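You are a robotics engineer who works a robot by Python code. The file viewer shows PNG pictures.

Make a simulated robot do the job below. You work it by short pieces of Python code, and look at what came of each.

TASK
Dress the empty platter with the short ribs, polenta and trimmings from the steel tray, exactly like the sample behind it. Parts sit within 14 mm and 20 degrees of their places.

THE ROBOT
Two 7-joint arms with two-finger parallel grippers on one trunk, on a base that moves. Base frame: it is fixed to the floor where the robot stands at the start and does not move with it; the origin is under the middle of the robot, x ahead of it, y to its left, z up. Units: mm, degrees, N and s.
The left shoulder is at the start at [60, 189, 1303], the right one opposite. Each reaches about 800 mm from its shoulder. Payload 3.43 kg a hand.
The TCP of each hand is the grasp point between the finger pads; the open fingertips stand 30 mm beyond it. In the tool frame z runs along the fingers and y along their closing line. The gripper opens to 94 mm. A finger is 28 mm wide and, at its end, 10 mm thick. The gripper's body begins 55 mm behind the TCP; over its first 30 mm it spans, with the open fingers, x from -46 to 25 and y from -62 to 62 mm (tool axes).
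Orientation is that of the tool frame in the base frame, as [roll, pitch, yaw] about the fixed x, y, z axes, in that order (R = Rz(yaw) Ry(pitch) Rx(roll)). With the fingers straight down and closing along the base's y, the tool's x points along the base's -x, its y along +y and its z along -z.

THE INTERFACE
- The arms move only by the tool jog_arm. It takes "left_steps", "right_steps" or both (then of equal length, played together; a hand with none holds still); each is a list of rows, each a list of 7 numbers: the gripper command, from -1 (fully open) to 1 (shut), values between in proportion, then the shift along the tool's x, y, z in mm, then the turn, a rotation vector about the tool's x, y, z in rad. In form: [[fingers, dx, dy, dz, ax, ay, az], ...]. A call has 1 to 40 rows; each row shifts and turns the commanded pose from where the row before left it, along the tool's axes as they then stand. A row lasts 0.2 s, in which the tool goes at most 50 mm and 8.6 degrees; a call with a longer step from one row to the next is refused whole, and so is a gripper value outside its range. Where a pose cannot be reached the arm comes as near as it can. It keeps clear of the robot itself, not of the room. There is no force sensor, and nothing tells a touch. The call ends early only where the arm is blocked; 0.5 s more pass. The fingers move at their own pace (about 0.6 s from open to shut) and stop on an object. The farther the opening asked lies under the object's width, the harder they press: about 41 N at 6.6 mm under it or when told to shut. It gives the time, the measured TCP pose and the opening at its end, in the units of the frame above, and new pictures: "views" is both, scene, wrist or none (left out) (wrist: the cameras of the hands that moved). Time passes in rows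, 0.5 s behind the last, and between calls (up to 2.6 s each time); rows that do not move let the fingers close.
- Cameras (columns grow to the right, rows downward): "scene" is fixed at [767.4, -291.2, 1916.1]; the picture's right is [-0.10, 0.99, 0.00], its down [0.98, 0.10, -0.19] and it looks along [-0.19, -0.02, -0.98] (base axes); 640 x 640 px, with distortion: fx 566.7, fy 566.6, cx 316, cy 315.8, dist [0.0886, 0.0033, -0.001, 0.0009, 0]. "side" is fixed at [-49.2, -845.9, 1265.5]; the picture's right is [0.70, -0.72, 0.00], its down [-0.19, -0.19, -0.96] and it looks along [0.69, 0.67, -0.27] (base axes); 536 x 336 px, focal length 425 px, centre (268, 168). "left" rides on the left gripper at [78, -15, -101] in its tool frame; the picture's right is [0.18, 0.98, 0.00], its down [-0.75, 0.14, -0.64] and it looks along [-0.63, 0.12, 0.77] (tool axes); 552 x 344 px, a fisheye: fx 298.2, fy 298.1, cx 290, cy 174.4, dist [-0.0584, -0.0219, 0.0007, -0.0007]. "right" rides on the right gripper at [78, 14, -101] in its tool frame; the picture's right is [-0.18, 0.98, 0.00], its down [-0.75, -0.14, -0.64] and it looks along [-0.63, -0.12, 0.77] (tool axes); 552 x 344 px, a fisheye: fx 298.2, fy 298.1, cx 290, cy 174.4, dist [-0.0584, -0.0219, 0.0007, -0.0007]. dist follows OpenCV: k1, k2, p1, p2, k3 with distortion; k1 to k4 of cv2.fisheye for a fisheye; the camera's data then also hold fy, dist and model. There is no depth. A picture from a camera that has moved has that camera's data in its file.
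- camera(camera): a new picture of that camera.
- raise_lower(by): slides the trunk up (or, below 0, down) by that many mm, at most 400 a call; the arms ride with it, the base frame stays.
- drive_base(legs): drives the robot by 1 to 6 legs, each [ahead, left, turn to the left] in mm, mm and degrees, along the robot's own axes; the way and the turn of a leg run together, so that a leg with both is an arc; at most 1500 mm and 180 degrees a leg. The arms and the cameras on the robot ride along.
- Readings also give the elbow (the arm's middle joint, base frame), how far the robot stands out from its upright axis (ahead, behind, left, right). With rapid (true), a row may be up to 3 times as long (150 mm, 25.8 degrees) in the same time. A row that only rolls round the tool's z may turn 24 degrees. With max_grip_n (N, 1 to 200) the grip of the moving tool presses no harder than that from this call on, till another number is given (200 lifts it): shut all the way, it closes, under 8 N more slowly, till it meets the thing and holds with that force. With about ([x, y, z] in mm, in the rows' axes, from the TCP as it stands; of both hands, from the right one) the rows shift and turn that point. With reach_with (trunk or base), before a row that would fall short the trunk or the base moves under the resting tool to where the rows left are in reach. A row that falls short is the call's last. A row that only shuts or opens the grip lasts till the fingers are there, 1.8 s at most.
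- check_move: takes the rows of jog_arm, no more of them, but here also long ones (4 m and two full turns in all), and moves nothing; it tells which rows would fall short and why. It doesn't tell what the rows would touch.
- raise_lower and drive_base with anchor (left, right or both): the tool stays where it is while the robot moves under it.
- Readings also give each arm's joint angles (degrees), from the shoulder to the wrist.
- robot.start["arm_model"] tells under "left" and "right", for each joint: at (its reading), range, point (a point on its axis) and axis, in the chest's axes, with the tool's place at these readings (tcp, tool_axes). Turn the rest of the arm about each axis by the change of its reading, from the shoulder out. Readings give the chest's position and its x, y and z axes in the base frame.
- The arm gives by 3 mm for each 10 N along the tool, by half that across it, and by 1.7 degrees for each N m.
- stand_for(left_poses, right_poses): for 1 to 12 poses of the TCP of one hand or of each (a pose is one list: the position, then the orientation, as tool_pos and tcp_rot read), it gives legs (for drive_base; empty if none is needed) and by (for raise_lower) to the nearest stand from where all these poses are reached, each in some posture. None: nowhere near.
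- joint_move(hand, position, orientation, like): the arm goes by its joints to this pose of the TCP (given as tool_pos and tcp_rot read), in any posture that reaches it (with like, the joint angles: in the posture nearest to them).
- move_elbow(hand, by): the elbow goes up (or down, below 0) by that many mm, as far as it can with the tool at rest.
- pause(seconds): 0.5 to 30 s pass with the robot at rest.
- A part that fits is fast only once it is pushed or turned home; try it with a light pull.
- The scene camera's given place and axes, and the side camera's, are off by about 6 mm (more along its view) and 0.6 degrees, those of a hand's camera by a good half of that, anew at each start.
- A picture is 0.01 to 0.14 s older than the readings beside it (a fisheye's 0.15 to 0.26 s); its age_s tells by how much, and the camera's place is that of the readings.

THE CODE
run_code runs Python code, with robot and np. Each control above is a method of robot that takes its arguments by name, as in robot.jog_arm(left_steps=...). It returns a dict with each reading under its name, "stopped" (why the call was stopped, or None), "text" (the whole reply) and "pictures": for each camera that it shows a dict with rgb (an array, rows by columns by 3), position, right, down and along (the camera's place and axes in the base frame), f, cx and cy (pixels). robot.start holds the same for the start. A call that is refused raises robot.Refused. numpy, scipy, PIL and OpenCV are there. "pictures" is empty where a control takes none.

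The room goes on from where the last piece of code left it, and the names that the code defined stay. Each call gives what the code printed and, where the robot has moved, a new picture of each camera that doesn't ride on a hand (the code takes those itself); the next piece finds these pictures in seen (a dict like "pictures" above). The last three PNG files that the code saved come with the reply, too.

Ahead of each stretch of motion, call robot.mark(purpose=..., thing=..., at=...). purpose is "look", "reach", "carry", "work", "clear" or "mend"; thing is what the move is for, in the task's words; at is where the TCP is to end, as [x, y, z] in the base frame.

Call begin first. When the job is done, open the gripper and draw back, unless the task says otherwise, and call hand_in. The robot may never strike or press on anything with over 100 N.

Request:
begin()

```text
The code runs in /workdir/runs/start0.
t: 0.0
left_tool_pos: [349.4, 8.1, 1097.4]
left_tcp_rot: [179.9, -0.1, 180.0]
left_finger_gap: 93.9
left_joint angles: [-32.0, 23.7, 21.2, 111.3, 0.0, 23.8, 32.0]
left_elbow: [227.5, 81.6, 1534.7]
right_tool_pos: [266.4, -316.4, 1139.1]
right_tcp_rot: [-180.0, -0.1, -180.0]
right_finger_gap: 94.0
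right_joint angles: [31.7, 1.4, 27.3, 129.9, 0.0, 21.4, -31.7]
right_elbow: [155.4, -247.6, 1583.2]
trunk travel left (down, up): [-875.0, 115.0]
robot x, y, heading: [-0.0, -2.6, -0.2]
stands out: [404.0, 264.0, 278.0, 379.0]
chest position: [2.2, -1.3, 1303.1]
chest axes: [[1.0, 0.0, -0.001], [0.0, 1.0, 0.0009], [0.001, -0.0009, 1.0]]
at 0 s; pictures: scene, side
```

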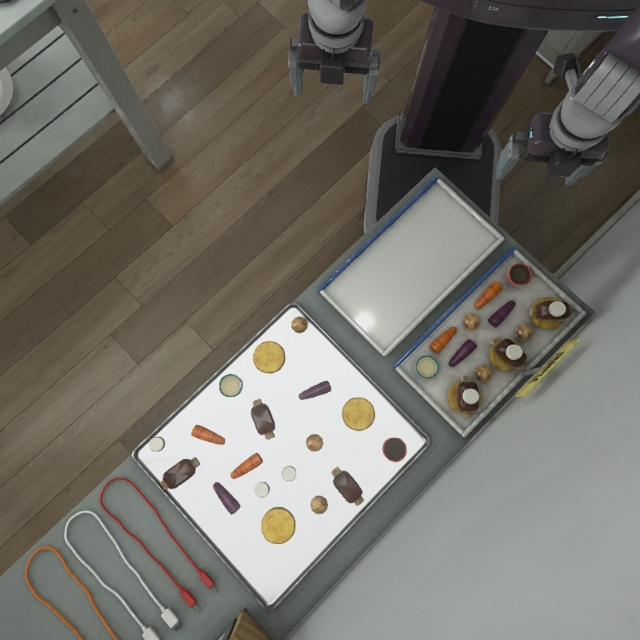

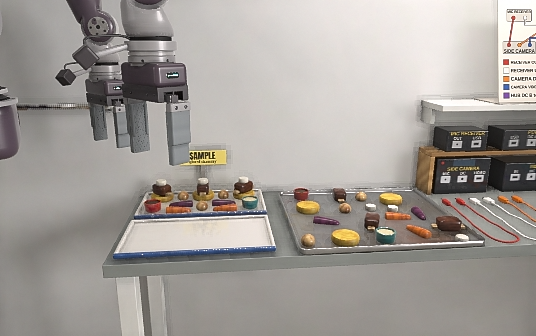

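```python
import cv2, numpy as np
from PIL import Image
S=robot.start
print(S.keys())
for k,v in S['pictures'].items():
    print(k,{a:(b if a!='rgb' else b.shape) for a,b in v.items()})
print(S['arm_model'])
sc=S['pictures']['scene']['rgb']; sd=S['pictures']['side']['rgb']
def crop(im,x0,y0,x1,y1,s,name):
    c=cv2.resize(im[y0:y1,x0:x1],None,fx=s,fy=s,interpolation=cv2.INTER_CUBIC)
    Image.fromarray(c).save(name); return c
crop(sc,380,230,610,450,5,'a.png');crop(sc,120,290,440,620,4,'b.png');crop(sd,100,140,500,280,4,'c.png')
```

```text
dict_keys(['stopped', 'text', 't', 'left_tool_pos', 'left_tcp_rot', 'left_finger_gap', 'left_joint angles', 'left_elbow', 'right_tool_pos', 'right_tcp_rot', 'right_finger_gap', 'right_joint angles', 'right_elbow', 'trunk travel left (down, up)', 'robot x, y, heading', 'stands out', 'chest position', 'chest axes', 'pictures', 'arm_model'])
scene {'position': array([ 767.4, -291.2, 1916.1]), 'right': array([-0.1013,  0.9949,  0.    ]), 'down': array([ 0.9769,  0.0995, -0.1891]), 'along': array([-0.1881, -0.0192, -0.982 ]), 'f': 566.7, 'cx': 316.0, 'cy': 315.8, 'fy': 566.6, 'dist': array([ 0.0886,  0.0033, -0.001 ,  0.0009,  0.    ]), 'model': 'radial', 'age_s': 0.106, 'rgb': (640, 640, 3)}
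right {'position': array([ 188.5, -302.3, 1239.6]), 'right': array([0.1841, 0.9829, 0.0011]), 'down': array([ 0.7554, -0.1423,  0.6397]), 'along': array([ 0.6289, -0.1169, -0.7687]), 'f': 298.2, 'cx': 290.0, 'cy': 174.4, 'fy': 298.1, 'dist': array([-0.0584, -0.0219,  0.0007, -0.0007]), 'model': 'fisheye', 'age_s': 0.206, 'rgb': (344, 552, 3)}
left {'position': array([ 272.5,   -6. , 1198.1]), 'right': array([-0.1839,  0.9829,  0.0015]), 'down': array([0.7548, 0.1402, 0.6409]), 'along': array([ 0.6296,  0.119 , -0.7676]), 'f': 298.2, 'cx': 290.0, 'cy': 174.4, 'fy': 298.1, 'dist': array([-0.0584, -0.0219,  0.0007, -0.0007]), 'model': 'fisheye', 'age_s': 0.198, 'rgb': (344, 552, 3)}
side {'position': array([ -49.2, -845.9, 1265.5]), 'right': array([ 0.6984, -0.7158,  0.    ]), 'down': array([-0.1921, -0.1874, -0.9633]), 'along': array([ 0.6895,  0.6727, -0.2683]), 'f': 424.9, 'cx': 268.0, 'cy': 168.0, 'age_s': 0.098, 'rgb': (336, 536, 3)}
{'left': {'at': [-32.01, 23.69, 21.22, 111.34, -0.01, 23.76, 32.01], 'range': [[-129.0, 129.0], [-18.0, 155.0], [-26.0, 95.0], [2.0, 147.0], [-164.0, 164.0], [-115.0, 55.0], [-172.0, 172.0]], 'point': [[58.8, 189.9, -99.7], [58.7, 190.0, 0.3], [112.7, 156.3, 145.8], [228.5, 84.0, 233.9], [285.0, 48.6, 168.7], [348.0, 9.2, 0.5], [348.1, 9.1, -69.5]], 'axis': [[-0.001, 0.0009, 1.0], [0.53, 0.848, -0.0003], [0.53, 0.848, -0.0003], [0.53, 0.848, -0.0003], [-0.3425, 0.2143, 0.9147], [0.5301, 0.8479, -0.0002], [-0.0009, 0.0008, 1.0]], 'slides': [False, False, False, False, False, False, False], 'tcp': [348.2, 9.0, -204.5], 'tool_axes': [[-1.0, 0.0001, -0.0009], [0.0001, 1.0, -0.0008], [0.0009, -0.0008, -1.0]]}, 'right': {'at': [31.73, 1.45, 27.26, 129.91, -0.02, 21.38, -31.72], 'range': [[-129.0, 129.0], [-18.0, 155.0], [-26.0, 95.0], [2.0, 147.0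], [-164.0, 164.0], [-115.0, 55.0], [-172.0, 172.0]], 'point': [[58.8, -187.7, -99.4], [58.7, -187.7, 0.6], [62.0, -189.6, 159.3], [152.6, -245.6, 282.1], [207.0, -279.3, 214.2], [264.2, -314.7, 43.0], [264.2, -314.8, -27.0]], 'axis': [[0.001, -0.0009, -1.0], [0.526, 0.8505, -0.0003], [0.526, 0.8505, -0.0003], [0.526, 0.8505, -0.0003], [0.311, -0.1926, -0.9307], [0.5257, 0.8507, -0.0004], [0.001, -0.0011, -1.0]], 'slides': [False, False, False, False, False, False, False], 'tcp': [264.4, -314.9, -162.0], 'tool_axes': [[-1.0, -0.0001, -0.001], [-0.0001, 1.0, -0.0011], [0.001, -0.0011, -1.0]]}}
at 0 s; pictures: a.png, b.png, c.png
```

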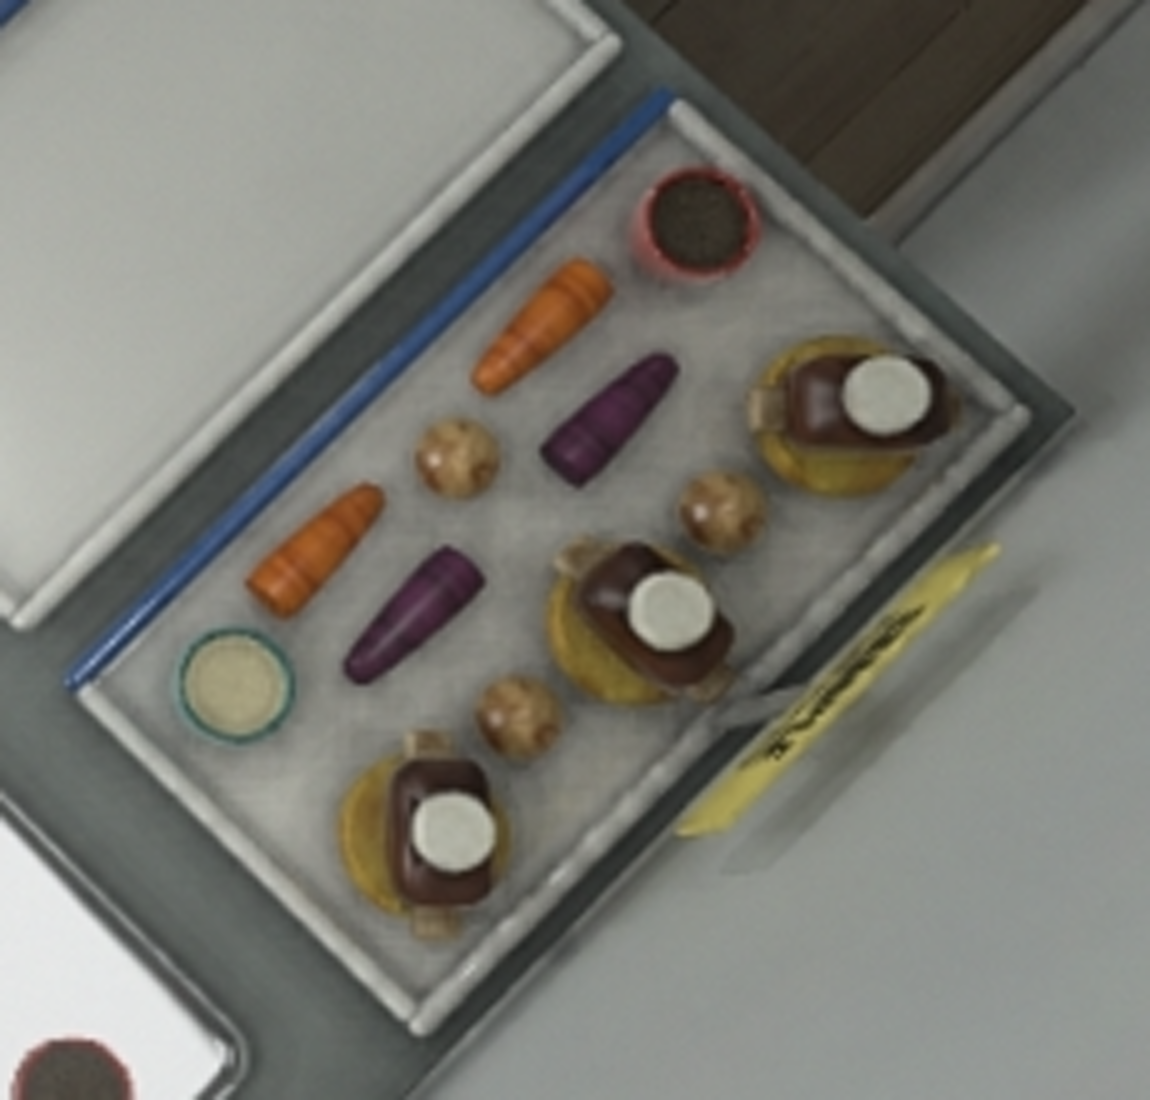

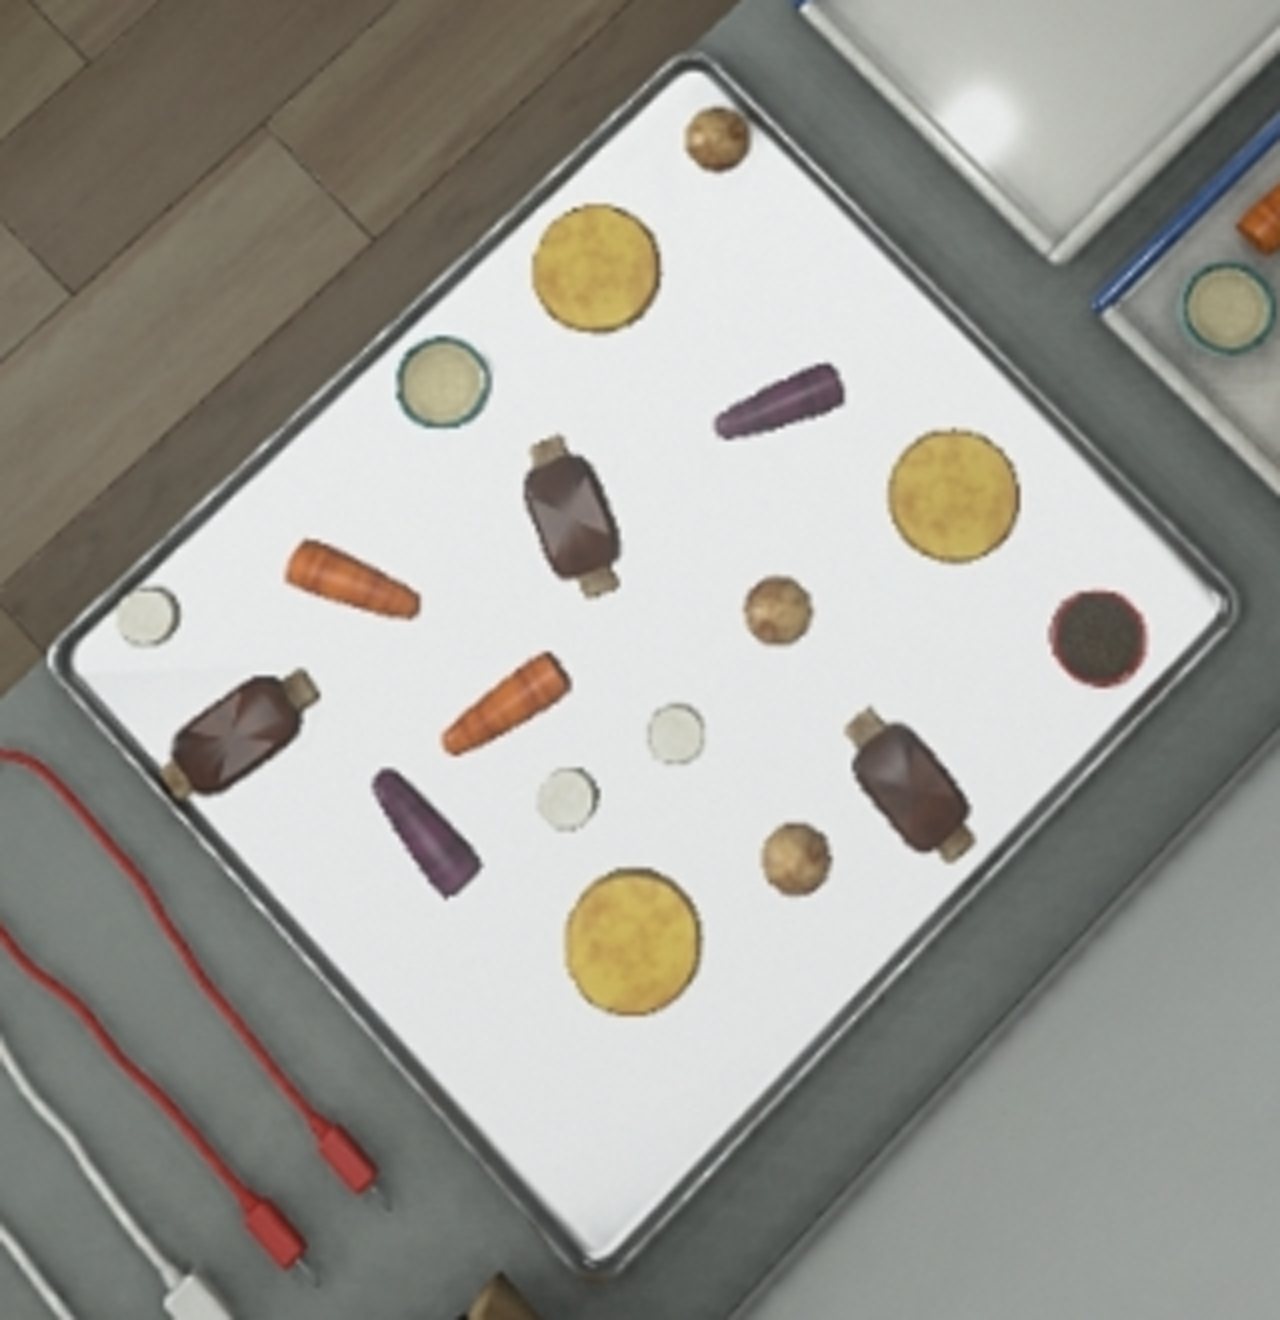

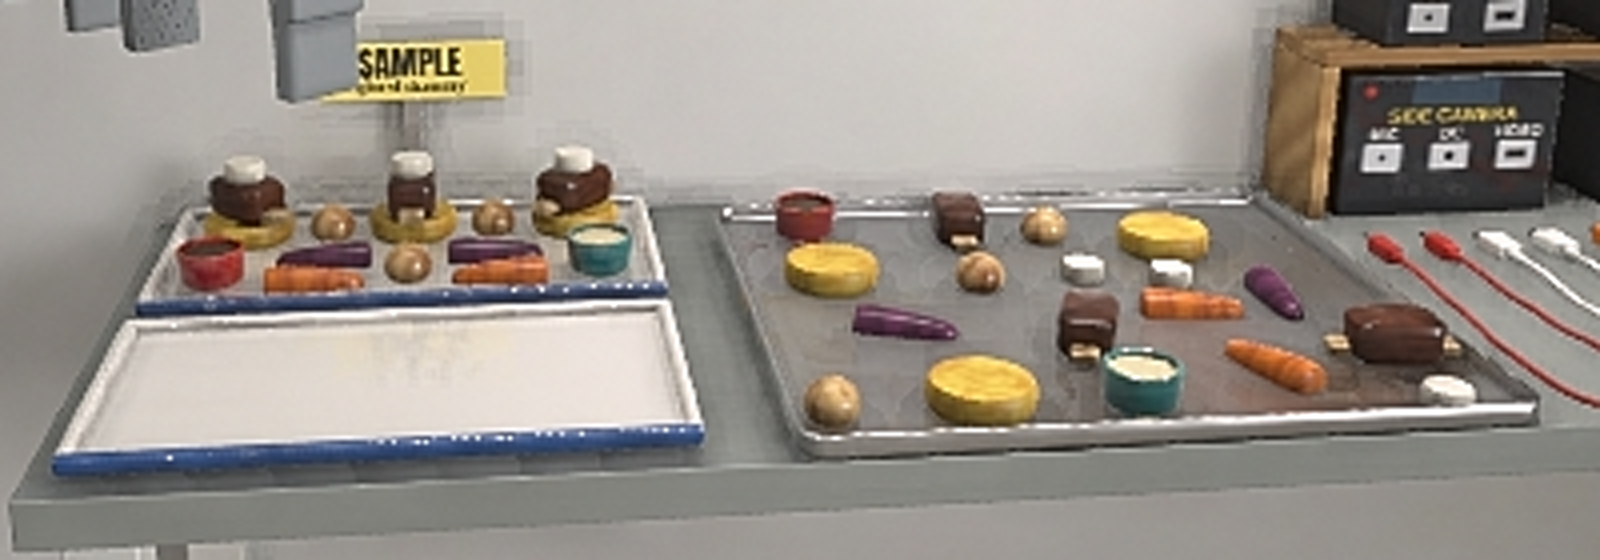

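```python
from scipy.spatial.transform import Rotation as Rot
from scipy.optimize import least_squares
def camR(c): return np.array([c['right'],c['down'],c['along']],float)
def K(c): return np.array([[c['f'],0,c['cx']],[0,c.get('fy',c['f']),c['cy']],[0,0,1.]])
def ray(c,uv):
    uv=np.array(uv,float).reshape(-1,1,2)
    m=c.get('model')
    if m=='fisheye': n=cv2.fisheye.undistortPoints(uv,K(c),np.array(c['dist'],float))
    elif m=='radial': n=cv2.undistortPoints(uv,K(c),np.array(c['dist'],float))
    else: n=cv2.undistortPoints(uv,K(c),None)
    n=n.reshape(-1,2); d=np.c_[n,np.ones(len(n))]@camR(c)
    return d/np.linalg.norm(d,axis=1)[:,None]
def proj(c,P):
    P=np.array(P,float).reshape(-1,3); q=(P-np.array(c['position']))@camR(c).T
    m=c.get('model'); z=np.zeros(3)
    if m=='fisheye': uv,_=cv2.fisheye.projectPoints(q.reshape(-1,1,3),z,z,K(c),np.array(c['dist'],float))
    elif m=='radial': uv,_=cv2.projectPoints(q,z,z,K(c),np.array(c['dist'],float))
    else: uv,_=cv2.projectPoints(q,z,z,K(c),None)
    return uv.reshape(-1,2)
def onz(c,uv,z):
    d=ray(c,uv); p=np.array(c['position'],float)
    return p+d*((z-p[2])/d[:,2])[:,None]
def tri(obs):
    A=np.zeros((3,3));b=np.zeros(3);L=[]
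    for c,uv in obs:
        d=ray(c,uv)[0];M=np.eye(3)-np.outer(d,d);A+=M;b+=M@np.array(c['position']);L.append((M,np.array(c['position'])))
    x=np.linalg.solve(A,b)
    return x,[round(float(np.linalg.norm(M@(x-p))),1) for M,p in L]
SC=S['pictures']['scene'];SD=S['pictures']['side']
A=lambda x,y:(380+(x+.5)/5-.5,230+(y+.5)/5-.5)
B=lambda x,y:(120+(x+.5)/4-.5,290+(y+.5)/4-.5)
C=lambda x,y:(100+(x+.5)/4-.5,140+(y+.5)/4-.5)
pairs={'on1':(B(717,139),C(832,401)),'on2':(B(778,610),C(981,271)),'on3':(B(796,859),C(1044,226)),
'pol1top':(B(596,267),C(983,376)),'pol2top':(B(954,496),C(832,260)),'pol3top':(B(632,942),C(1163,226)),
'teal':(B(443,382),C(1144,366)),'red':(B(1099,639),C(805,202)),'w1':(B(146,617),C(1448,385)),'w2':(B(675,734),C(1083,261)),'w3':(B(566,799),C(1171,267)),
's_red':(A(702,222),C(210,250)),'s_teal':(A(236,686),C(599,237)),'s_w1':(A(887,395),C(245,162)),'s_w2':(A(671,611),C(410,157)),'s_w3':(A(453,832),C(573,152)),
's_on1':(A(458,459),C(408,264)),'s_on2':(A(722,512),C(333,222)),'s_on3':(A(518,717),C(493,218)),
's_cFL':(A(668,95),C(139,309)),'s_cFR':(A(72,684),C(665,289)),'e_FR':(B(802,5),C(702,433)),'e_BR':(B(1056,260),C(663,303)),'e_BL':(A(617,42),C(128,323))}
for k,(a,b) in pairs.items():
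    x,e=tri([(SC,a),(SD,b)]);print(k,x.round(1),e)
Image.fromarray(np.vstack([S['pictures']['left']['rgb'],S['pictures']['right']['rgb']])).resize((1104,1376),Image.BICUBIC).save('a.png')
crop(sc,300,150,530,370,5,'b.png')
Image.fromarray(sd).resize((1608,1008),Image.BICUBIC).save('c.png')
```

```text
on1 [ 588.5 -340.3  885. ] [1.1, 1.1]
on2 [ 796.1 -290.5  887.1] [1.3, 1.3]
on3 [ 898.3 -271.8  886.5] [1.9, 1.9]
pol1top [ 654.1 -388.2  893.1] [1.0, 1.0]
pol2top [ 738.9 -217.8  890.6] [1.3, 1.3]
pol3top [ 937.4 -337.8  893. ] [2.0, 2.0]
teal [ 712.5 -449.   899.1] [1.2, 1.2]
red [ 793.  -150.5  900.1] [1.7, 1.7]
w1 [ 825.5 -564.8  888.5] [2.2, 2.2]
w2 [ 852.3 -329.3  888.9] [1.9, 1.9]
w3 [ 883.7 -373.2  888. ] [2.0, 2.0]
s_red [458.8  51.  902.3] [0.5, 0.5]
s_teal [ 644.7 -104.3  901.6] [0.9, 0.9]
s_w1 [522.9 107.  932.3] [1.2, 1.2]
s_w2 [606.2  37.  932.4] [1.8, 1.8]
s_w3 [689.7 -33.1 932.7] [2.0, 2.0]
s_on1 [551.9 -27.3 888.3] [0.5, 0.5]
s_on2 [561.9  67.1 890.5] [1.0, 1.0]
s_on3 [643.6  -1.5 889.6] [1.2, 1.2]
s_cFL [404.5  43.5 881.2] [0.8, 0.8]
s_cFR [ 647.7 -159.7  880.9] [0.8, 0.8]
e_FR [ 521.1 -309.   880. ] [0.5, 0.5]
e_BR [ 627.6 -179.5  882.8] [2.0, 2.0]
e_BL [386.4  23.1 883.6] [0.8, 0.8]
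at 0 s; pictures: a.png, b.png, c.png
```

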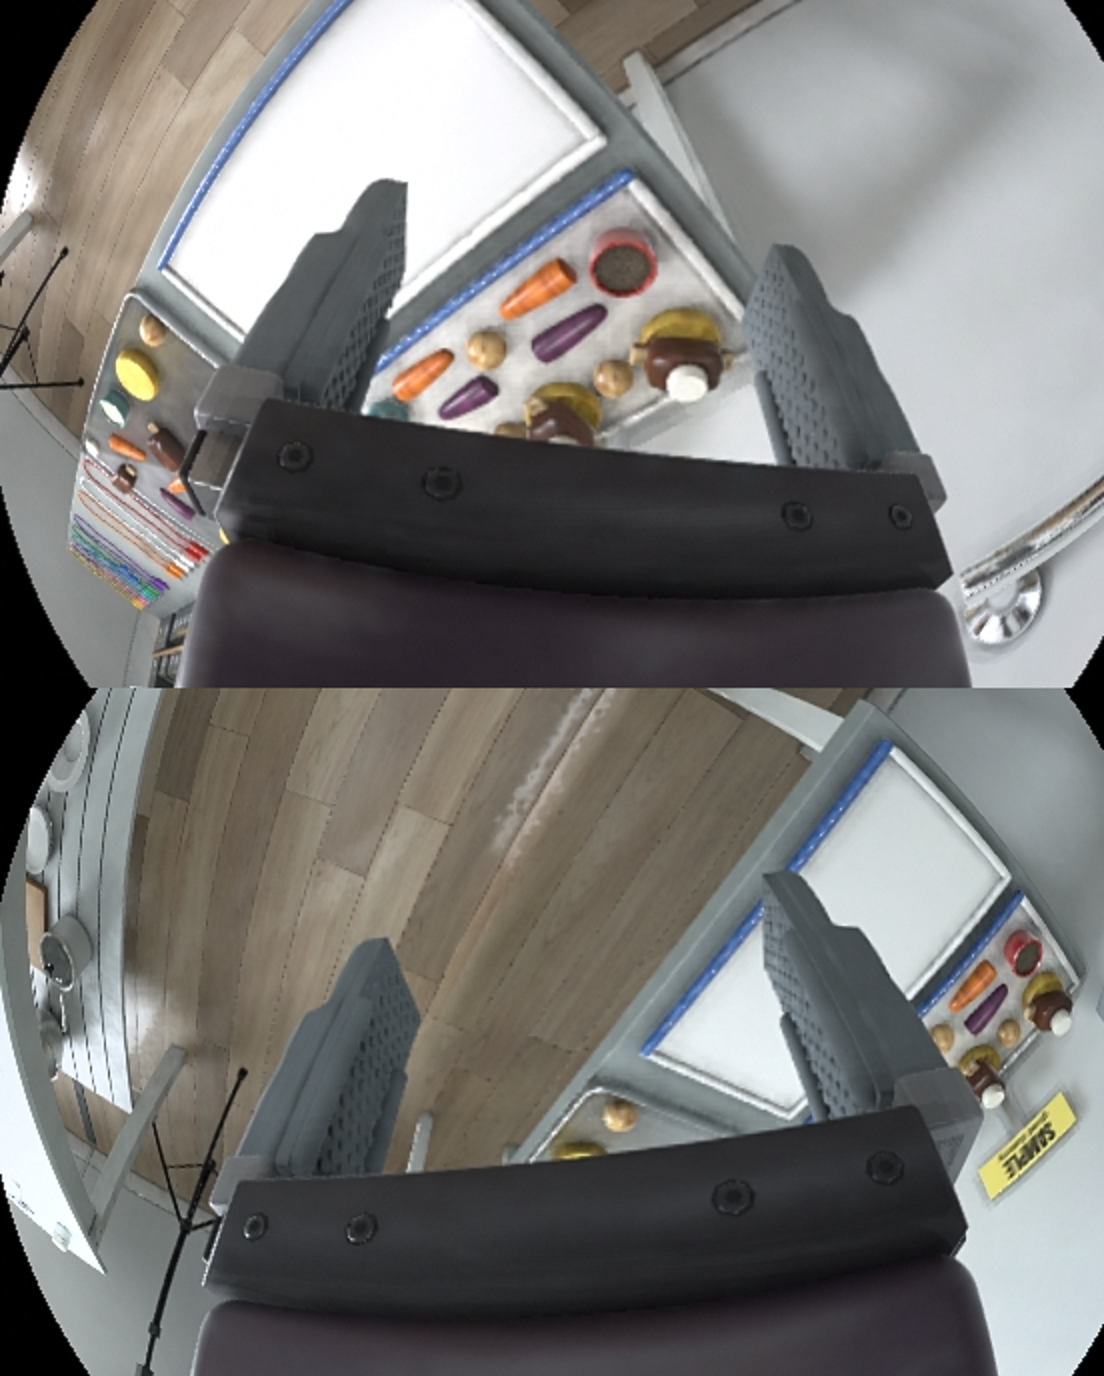

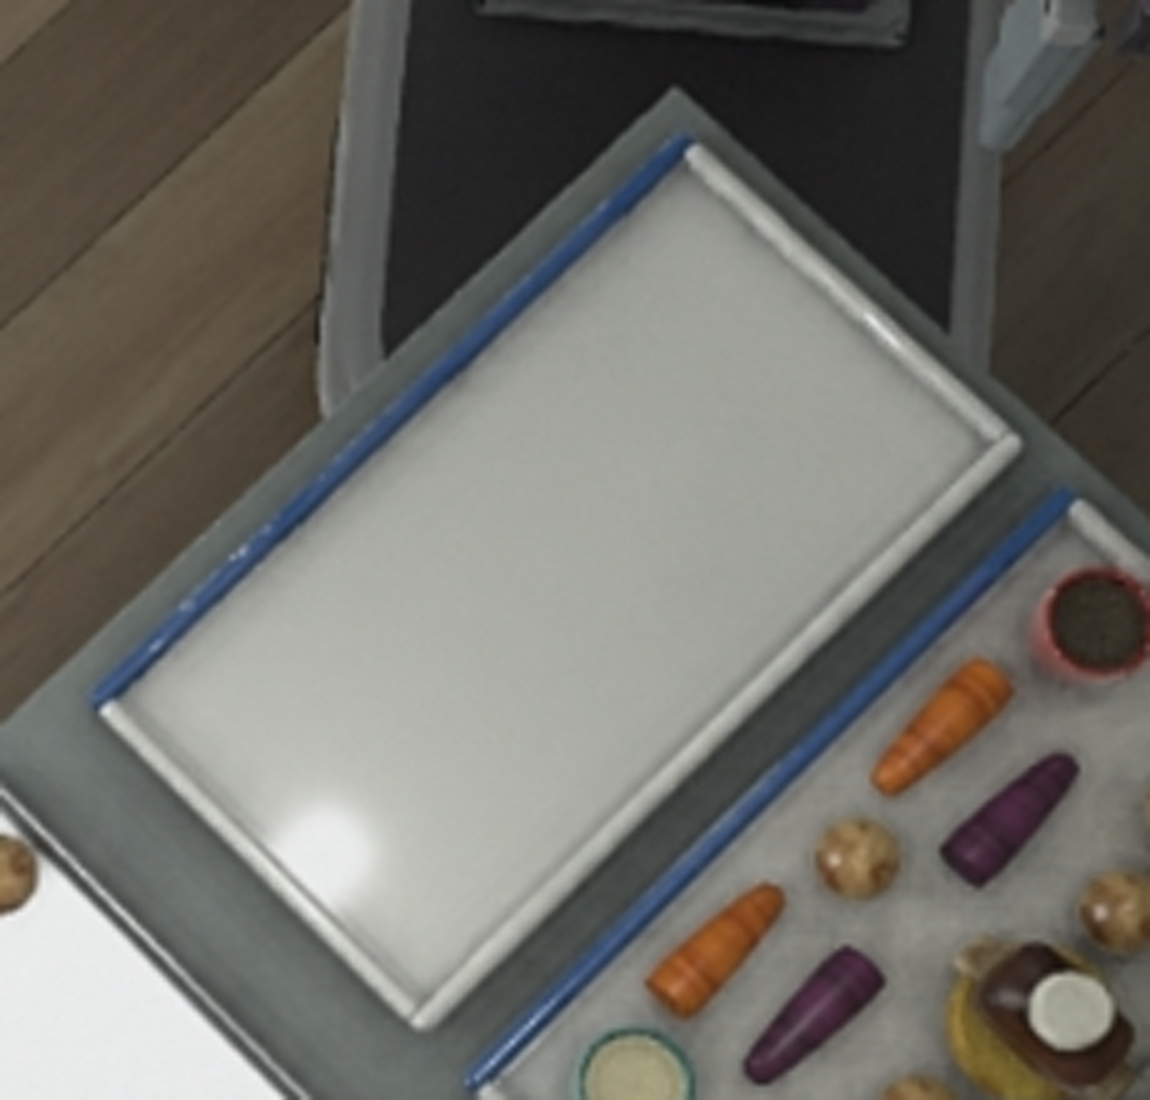

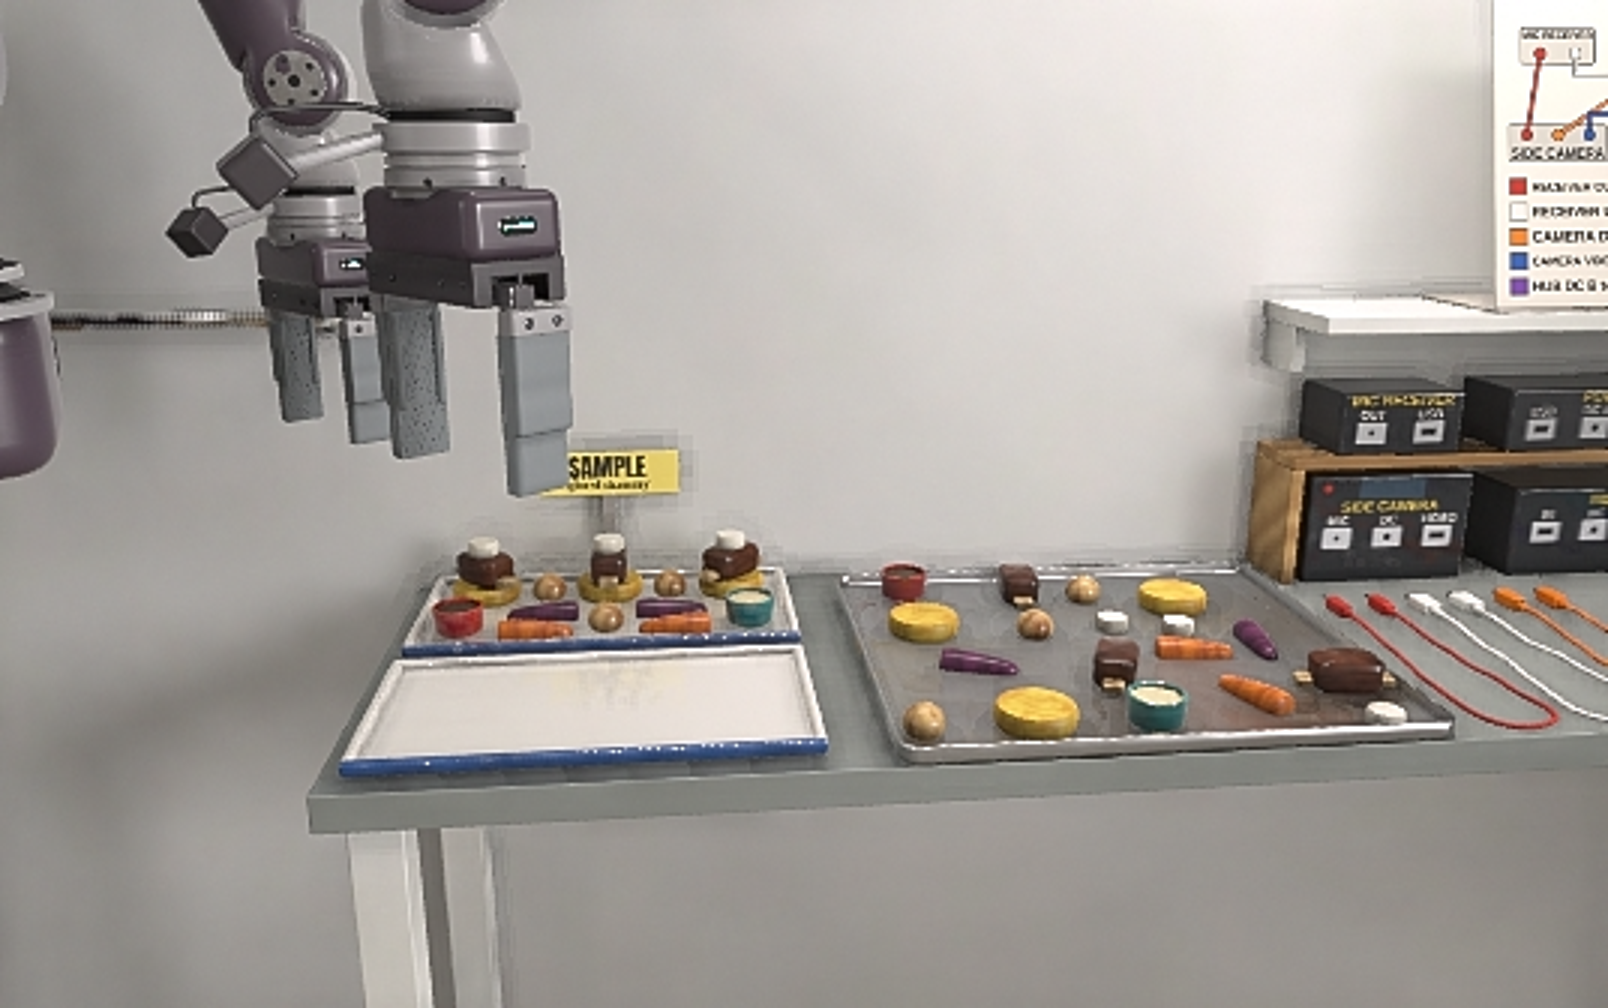

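```python
LC=S['pictures']['left'];RC=S['pictures']['right']
D=lambda x,y:(300+(x+.5)/5-.5,150+(y+.5)/5-.5)
L2=lambda x,y:((x+.5)/2-.5,(y+.5)/2-.5)
R2=lambda x,y:((x+.5)/2-.5,(y-688+.5)/2-.5)
C3=lambda x,y:((x+.5)/3-.5,(y+.5)/3-.5)
eFL=onz(SC,D(688,142),881)[0];eFR=onz(SC,D(101,699),881)[0]
U=(eFR-eFL)[:2];U/=np.linalg.norm(U);V=np.array([-U[1],U[0]]);print(eFL,eFR,U,V,np.degrees(np.arctan2(V[1],V[0])))
uv=lambda p:np.array([p[0]*U[0]+p[1]*U[1],p[0]*V[0]+p[1]*V[1],p[2]]).round(1)
x,e=tri([(SC,D(675,88)),(SD,C3(309,797)),(RC,R2(865,701))]);print('table corner',x,e,uv(x))
for n,p in {'tripodfoot':R2(243,1072),'tripodfoot2':R2(205,1258),'legfoot':R2(422,1118),'otherleg':R2(178,1048)}.items():
    q=onz(RC,p,0)[0];print(n,q.round(),uv(q))
for n,p in {'tf':L2(65,251),'tf2':L2(80,382),'leg_back':L2(632,58)}.items():
    q=onz(LC,p,0)[0];print(n,q.round(),uv(q))
print('other leg',uv(onz(SC,(163,165),0)[0]),onz(SC,(163,165),0))
for z in (0,100,200,300):
    print(z,[onz(SC,p,z)[0].round() for p in [(365,232),(364,205),(371,135),(398,118),(499,215),(501,150),(396,151),(481,158)]])
print('cam',uv(SD['position']))
print('leg top',[uv(onz(SD,C3(*p),835)[0]) for p in [(350,835),(420,832)]])
def topdown(c,z,u0,u1,v0,v1,s):
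    us,vs=np.meshgrid(np.arange(u0,u1,1/s),np.arange(v1,v0,-1/s))
    P=np.c_[us.ravel()*U[0]+vs.ravel()*V[0],us.ravel()*U[1]+vs.ravel()*V[1],np.full(us.size,z)]
    m=proj(c,P).astype(np.float32)
    q=(P-np.array(c['position']))@camR(c).T; m[q[:,2]<=0]=-10
    m=m.reshape(*us.shape,2)
    return cv2.remap(c['rgb'],m[...,0],m[...,1],cv2.INTER_CUBIC)
ims=[topdown(c,0,-600,1800,-1600,800,0.3) for c in (SC,RC,LC)]
Image.fromarray(np.hstack(ims)).save('a.png')
```

```text
[ 275.89709741 -106.13659796  881.        ] [ 518.21630961 -309.45921682  881.        ] [ 0.76605587 -0.64277399] [0.64277399 0.76605587] 50.00101884047198
table corner [ 247.91582928 -115.61486136  869.68746581] [4.9, 4.3, 7.2] [264.2  70.8 869.7]
tripodfoot [ 1143. -1616.     0.] [1914.1 -503.1    0. ]
tripodfoot2 [ 2458. -2978.     0.] [3797.1 -701.9    0. ]
legfoot [ 1437. -1046.     0.] [1773.5  122.2    0. ]
otherleg [  995. -1854.     0.] [1953.5 -780.8    0. ]
tf [ 1148. -1613.     0.] [1916.4 -498.1    0. ]
tf2 [ 1809. -1834.     0.] [2564.7 -241.5    0. ]
leg_back [489. 141.   0.] [283.8 422.6   0. ]
other leg [ 527.9 -770.9    0. ] [[ -91.10531775 -929.84645045    0.        ]]
0 [array([  83., -187.,    0.]), array([ -17., -199.,    0.]), array([-284., -198.,    0.]), array([-359., -106.,    0.]), array([-24., 275.,   0.]), array([-268.,  269.,    0.]), array([-231., -103.,    0.]), array([-232.,  201.,    0.])]
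100 [array([ 119., -192.,  100.]), array([  24., -204.,  100.]), array([-229., -203.,  100.]), array([-300., -116.,  100.]), array([ 17., 246., 100.]), array([-214.,  240.,  100.]), array([-179., -113.,  100.]), array([-180.,  175.,  100.])]
200 [array([ 154., -198.,  200.]), array([  65., -209.,  200.]), array([-174., -208.,  200.]), array([-241., -126.,  200.]), array([ 59., 216., 200.]), array([-160.,  210.,  200.]), array([-127., -123.,  200.]), array([-127.,  149.,  200.])]
300 [array([ 190., -203.,  300.]), array([ 106., -214.,  300.]), array([-120., -213.,  300.]), array([-183., -135.,  300.]), array([100., 187., 300.]), array([-106.,  181.,  300.]), array([ -75., -132.,  300.]), array([-75., 124., 300.])]
cam [ 506.  -679.6 1265.5]
leg top [array([284.6,  89.5, 835. ]), array([329.3,  88.8, 835. ])]
at 0 s; pictures: none, as the robot has not moved
```

View /workdir/runs/start0/a.png

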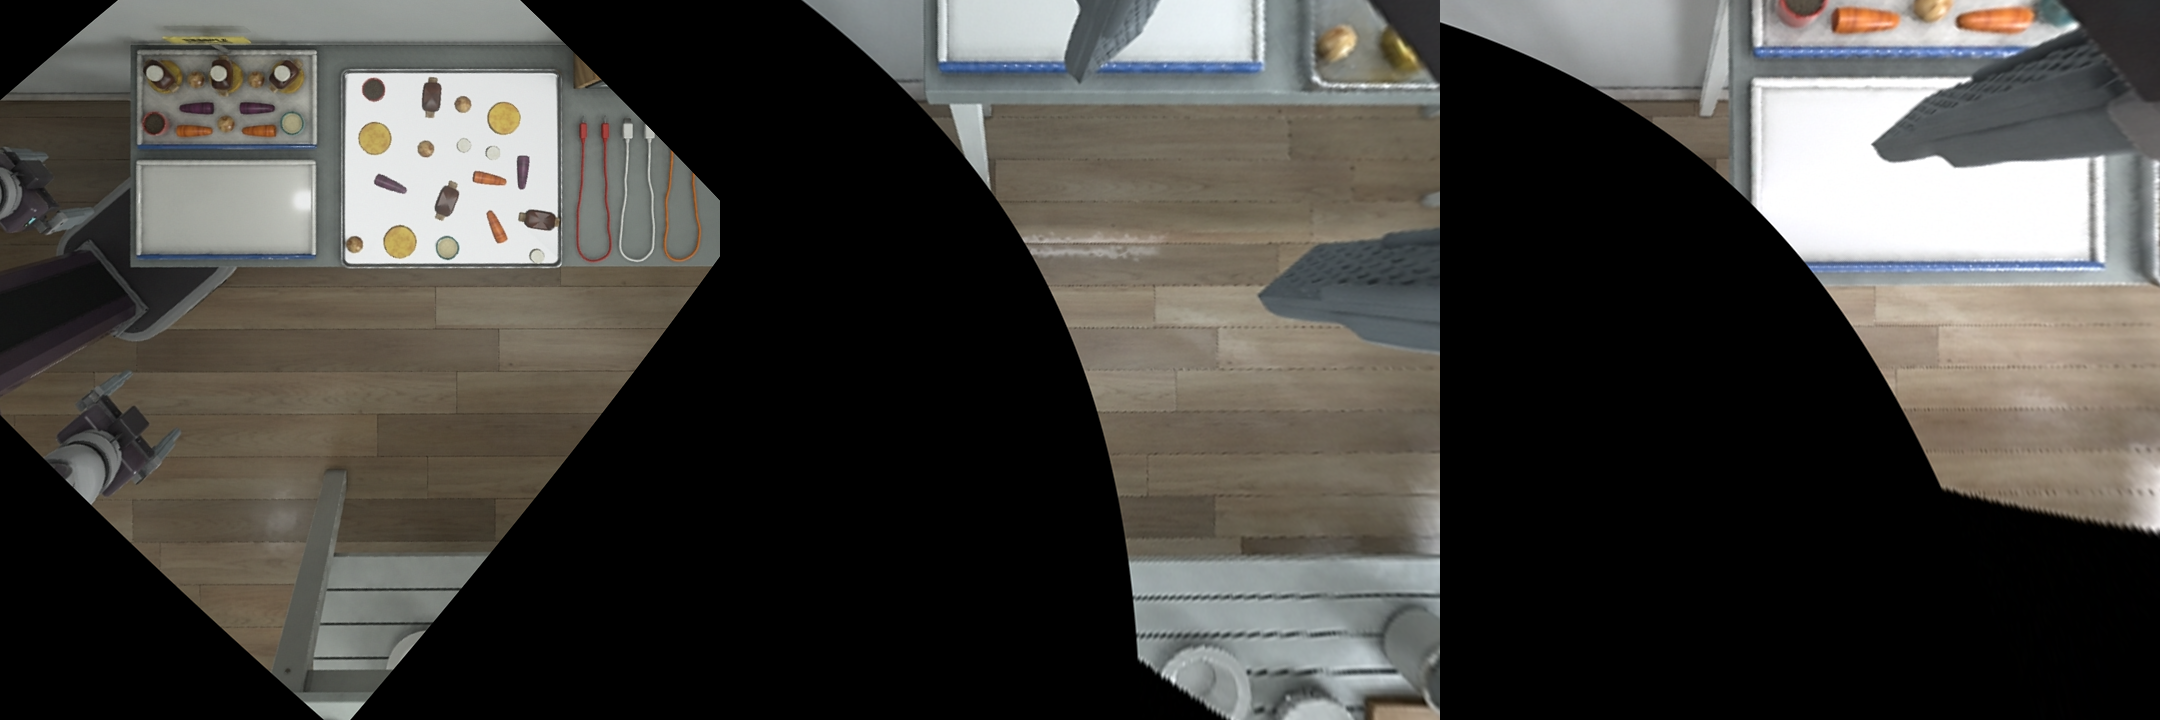

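```python
def avgpic(name,n=6):
    ps=[robot.camera(camera=name)['pictures'][name] for _ in range(n)]
    c=dict(ps[-1]); c['rgb']=np.mean([p['rgb'].astype(float) for p in ps],0).round().astype(np.uint8); return c
SC0=avgpic('scene',8);SD0=avgpic('side',8);LC0=avgpic('left',4);RC0=avgpic('right',4)
def grid(im,u0,u1,v0,v1,s,step=20):
    im=im.copy()
    for u in range(int(np.ceil(u0/step))*step,int(u1),step):
        x=int(round((u-u0)*s));cv2.line(im,(x,0),(x,8),(255,0,0),1);cv2.putText(im,str(u),(x-12,20),0,0.35,(255,0,0),1)
    for v in range(int(np.ceil(v0/step))*step,int(v1),step):
        y=int(round((v1-v)*s));cv2.line(im,(0,y),(8,y),(255,0,0),1);cv2.putText(im,str(v),(10,y+4),0,0.35,(255,0,0),1)
    return im
def tv(c,z,u0,u1,v0,v1,s,name):
    Image.fromarray(grid(topdown(c,z,u0,u1,v0,v1,s),u0,u1,v0,v1,s)).save(name)
tv(SC0,884,260,620,70,490,3.5,'a.png')
tv(SC0,886,630,1070,60,460,3.5,'b.png')
crop(SD0['rgb'],135,170,275,225,11,'c.png')
```

```text
at 0 s; pictures: a.png, b.png, c.png
```

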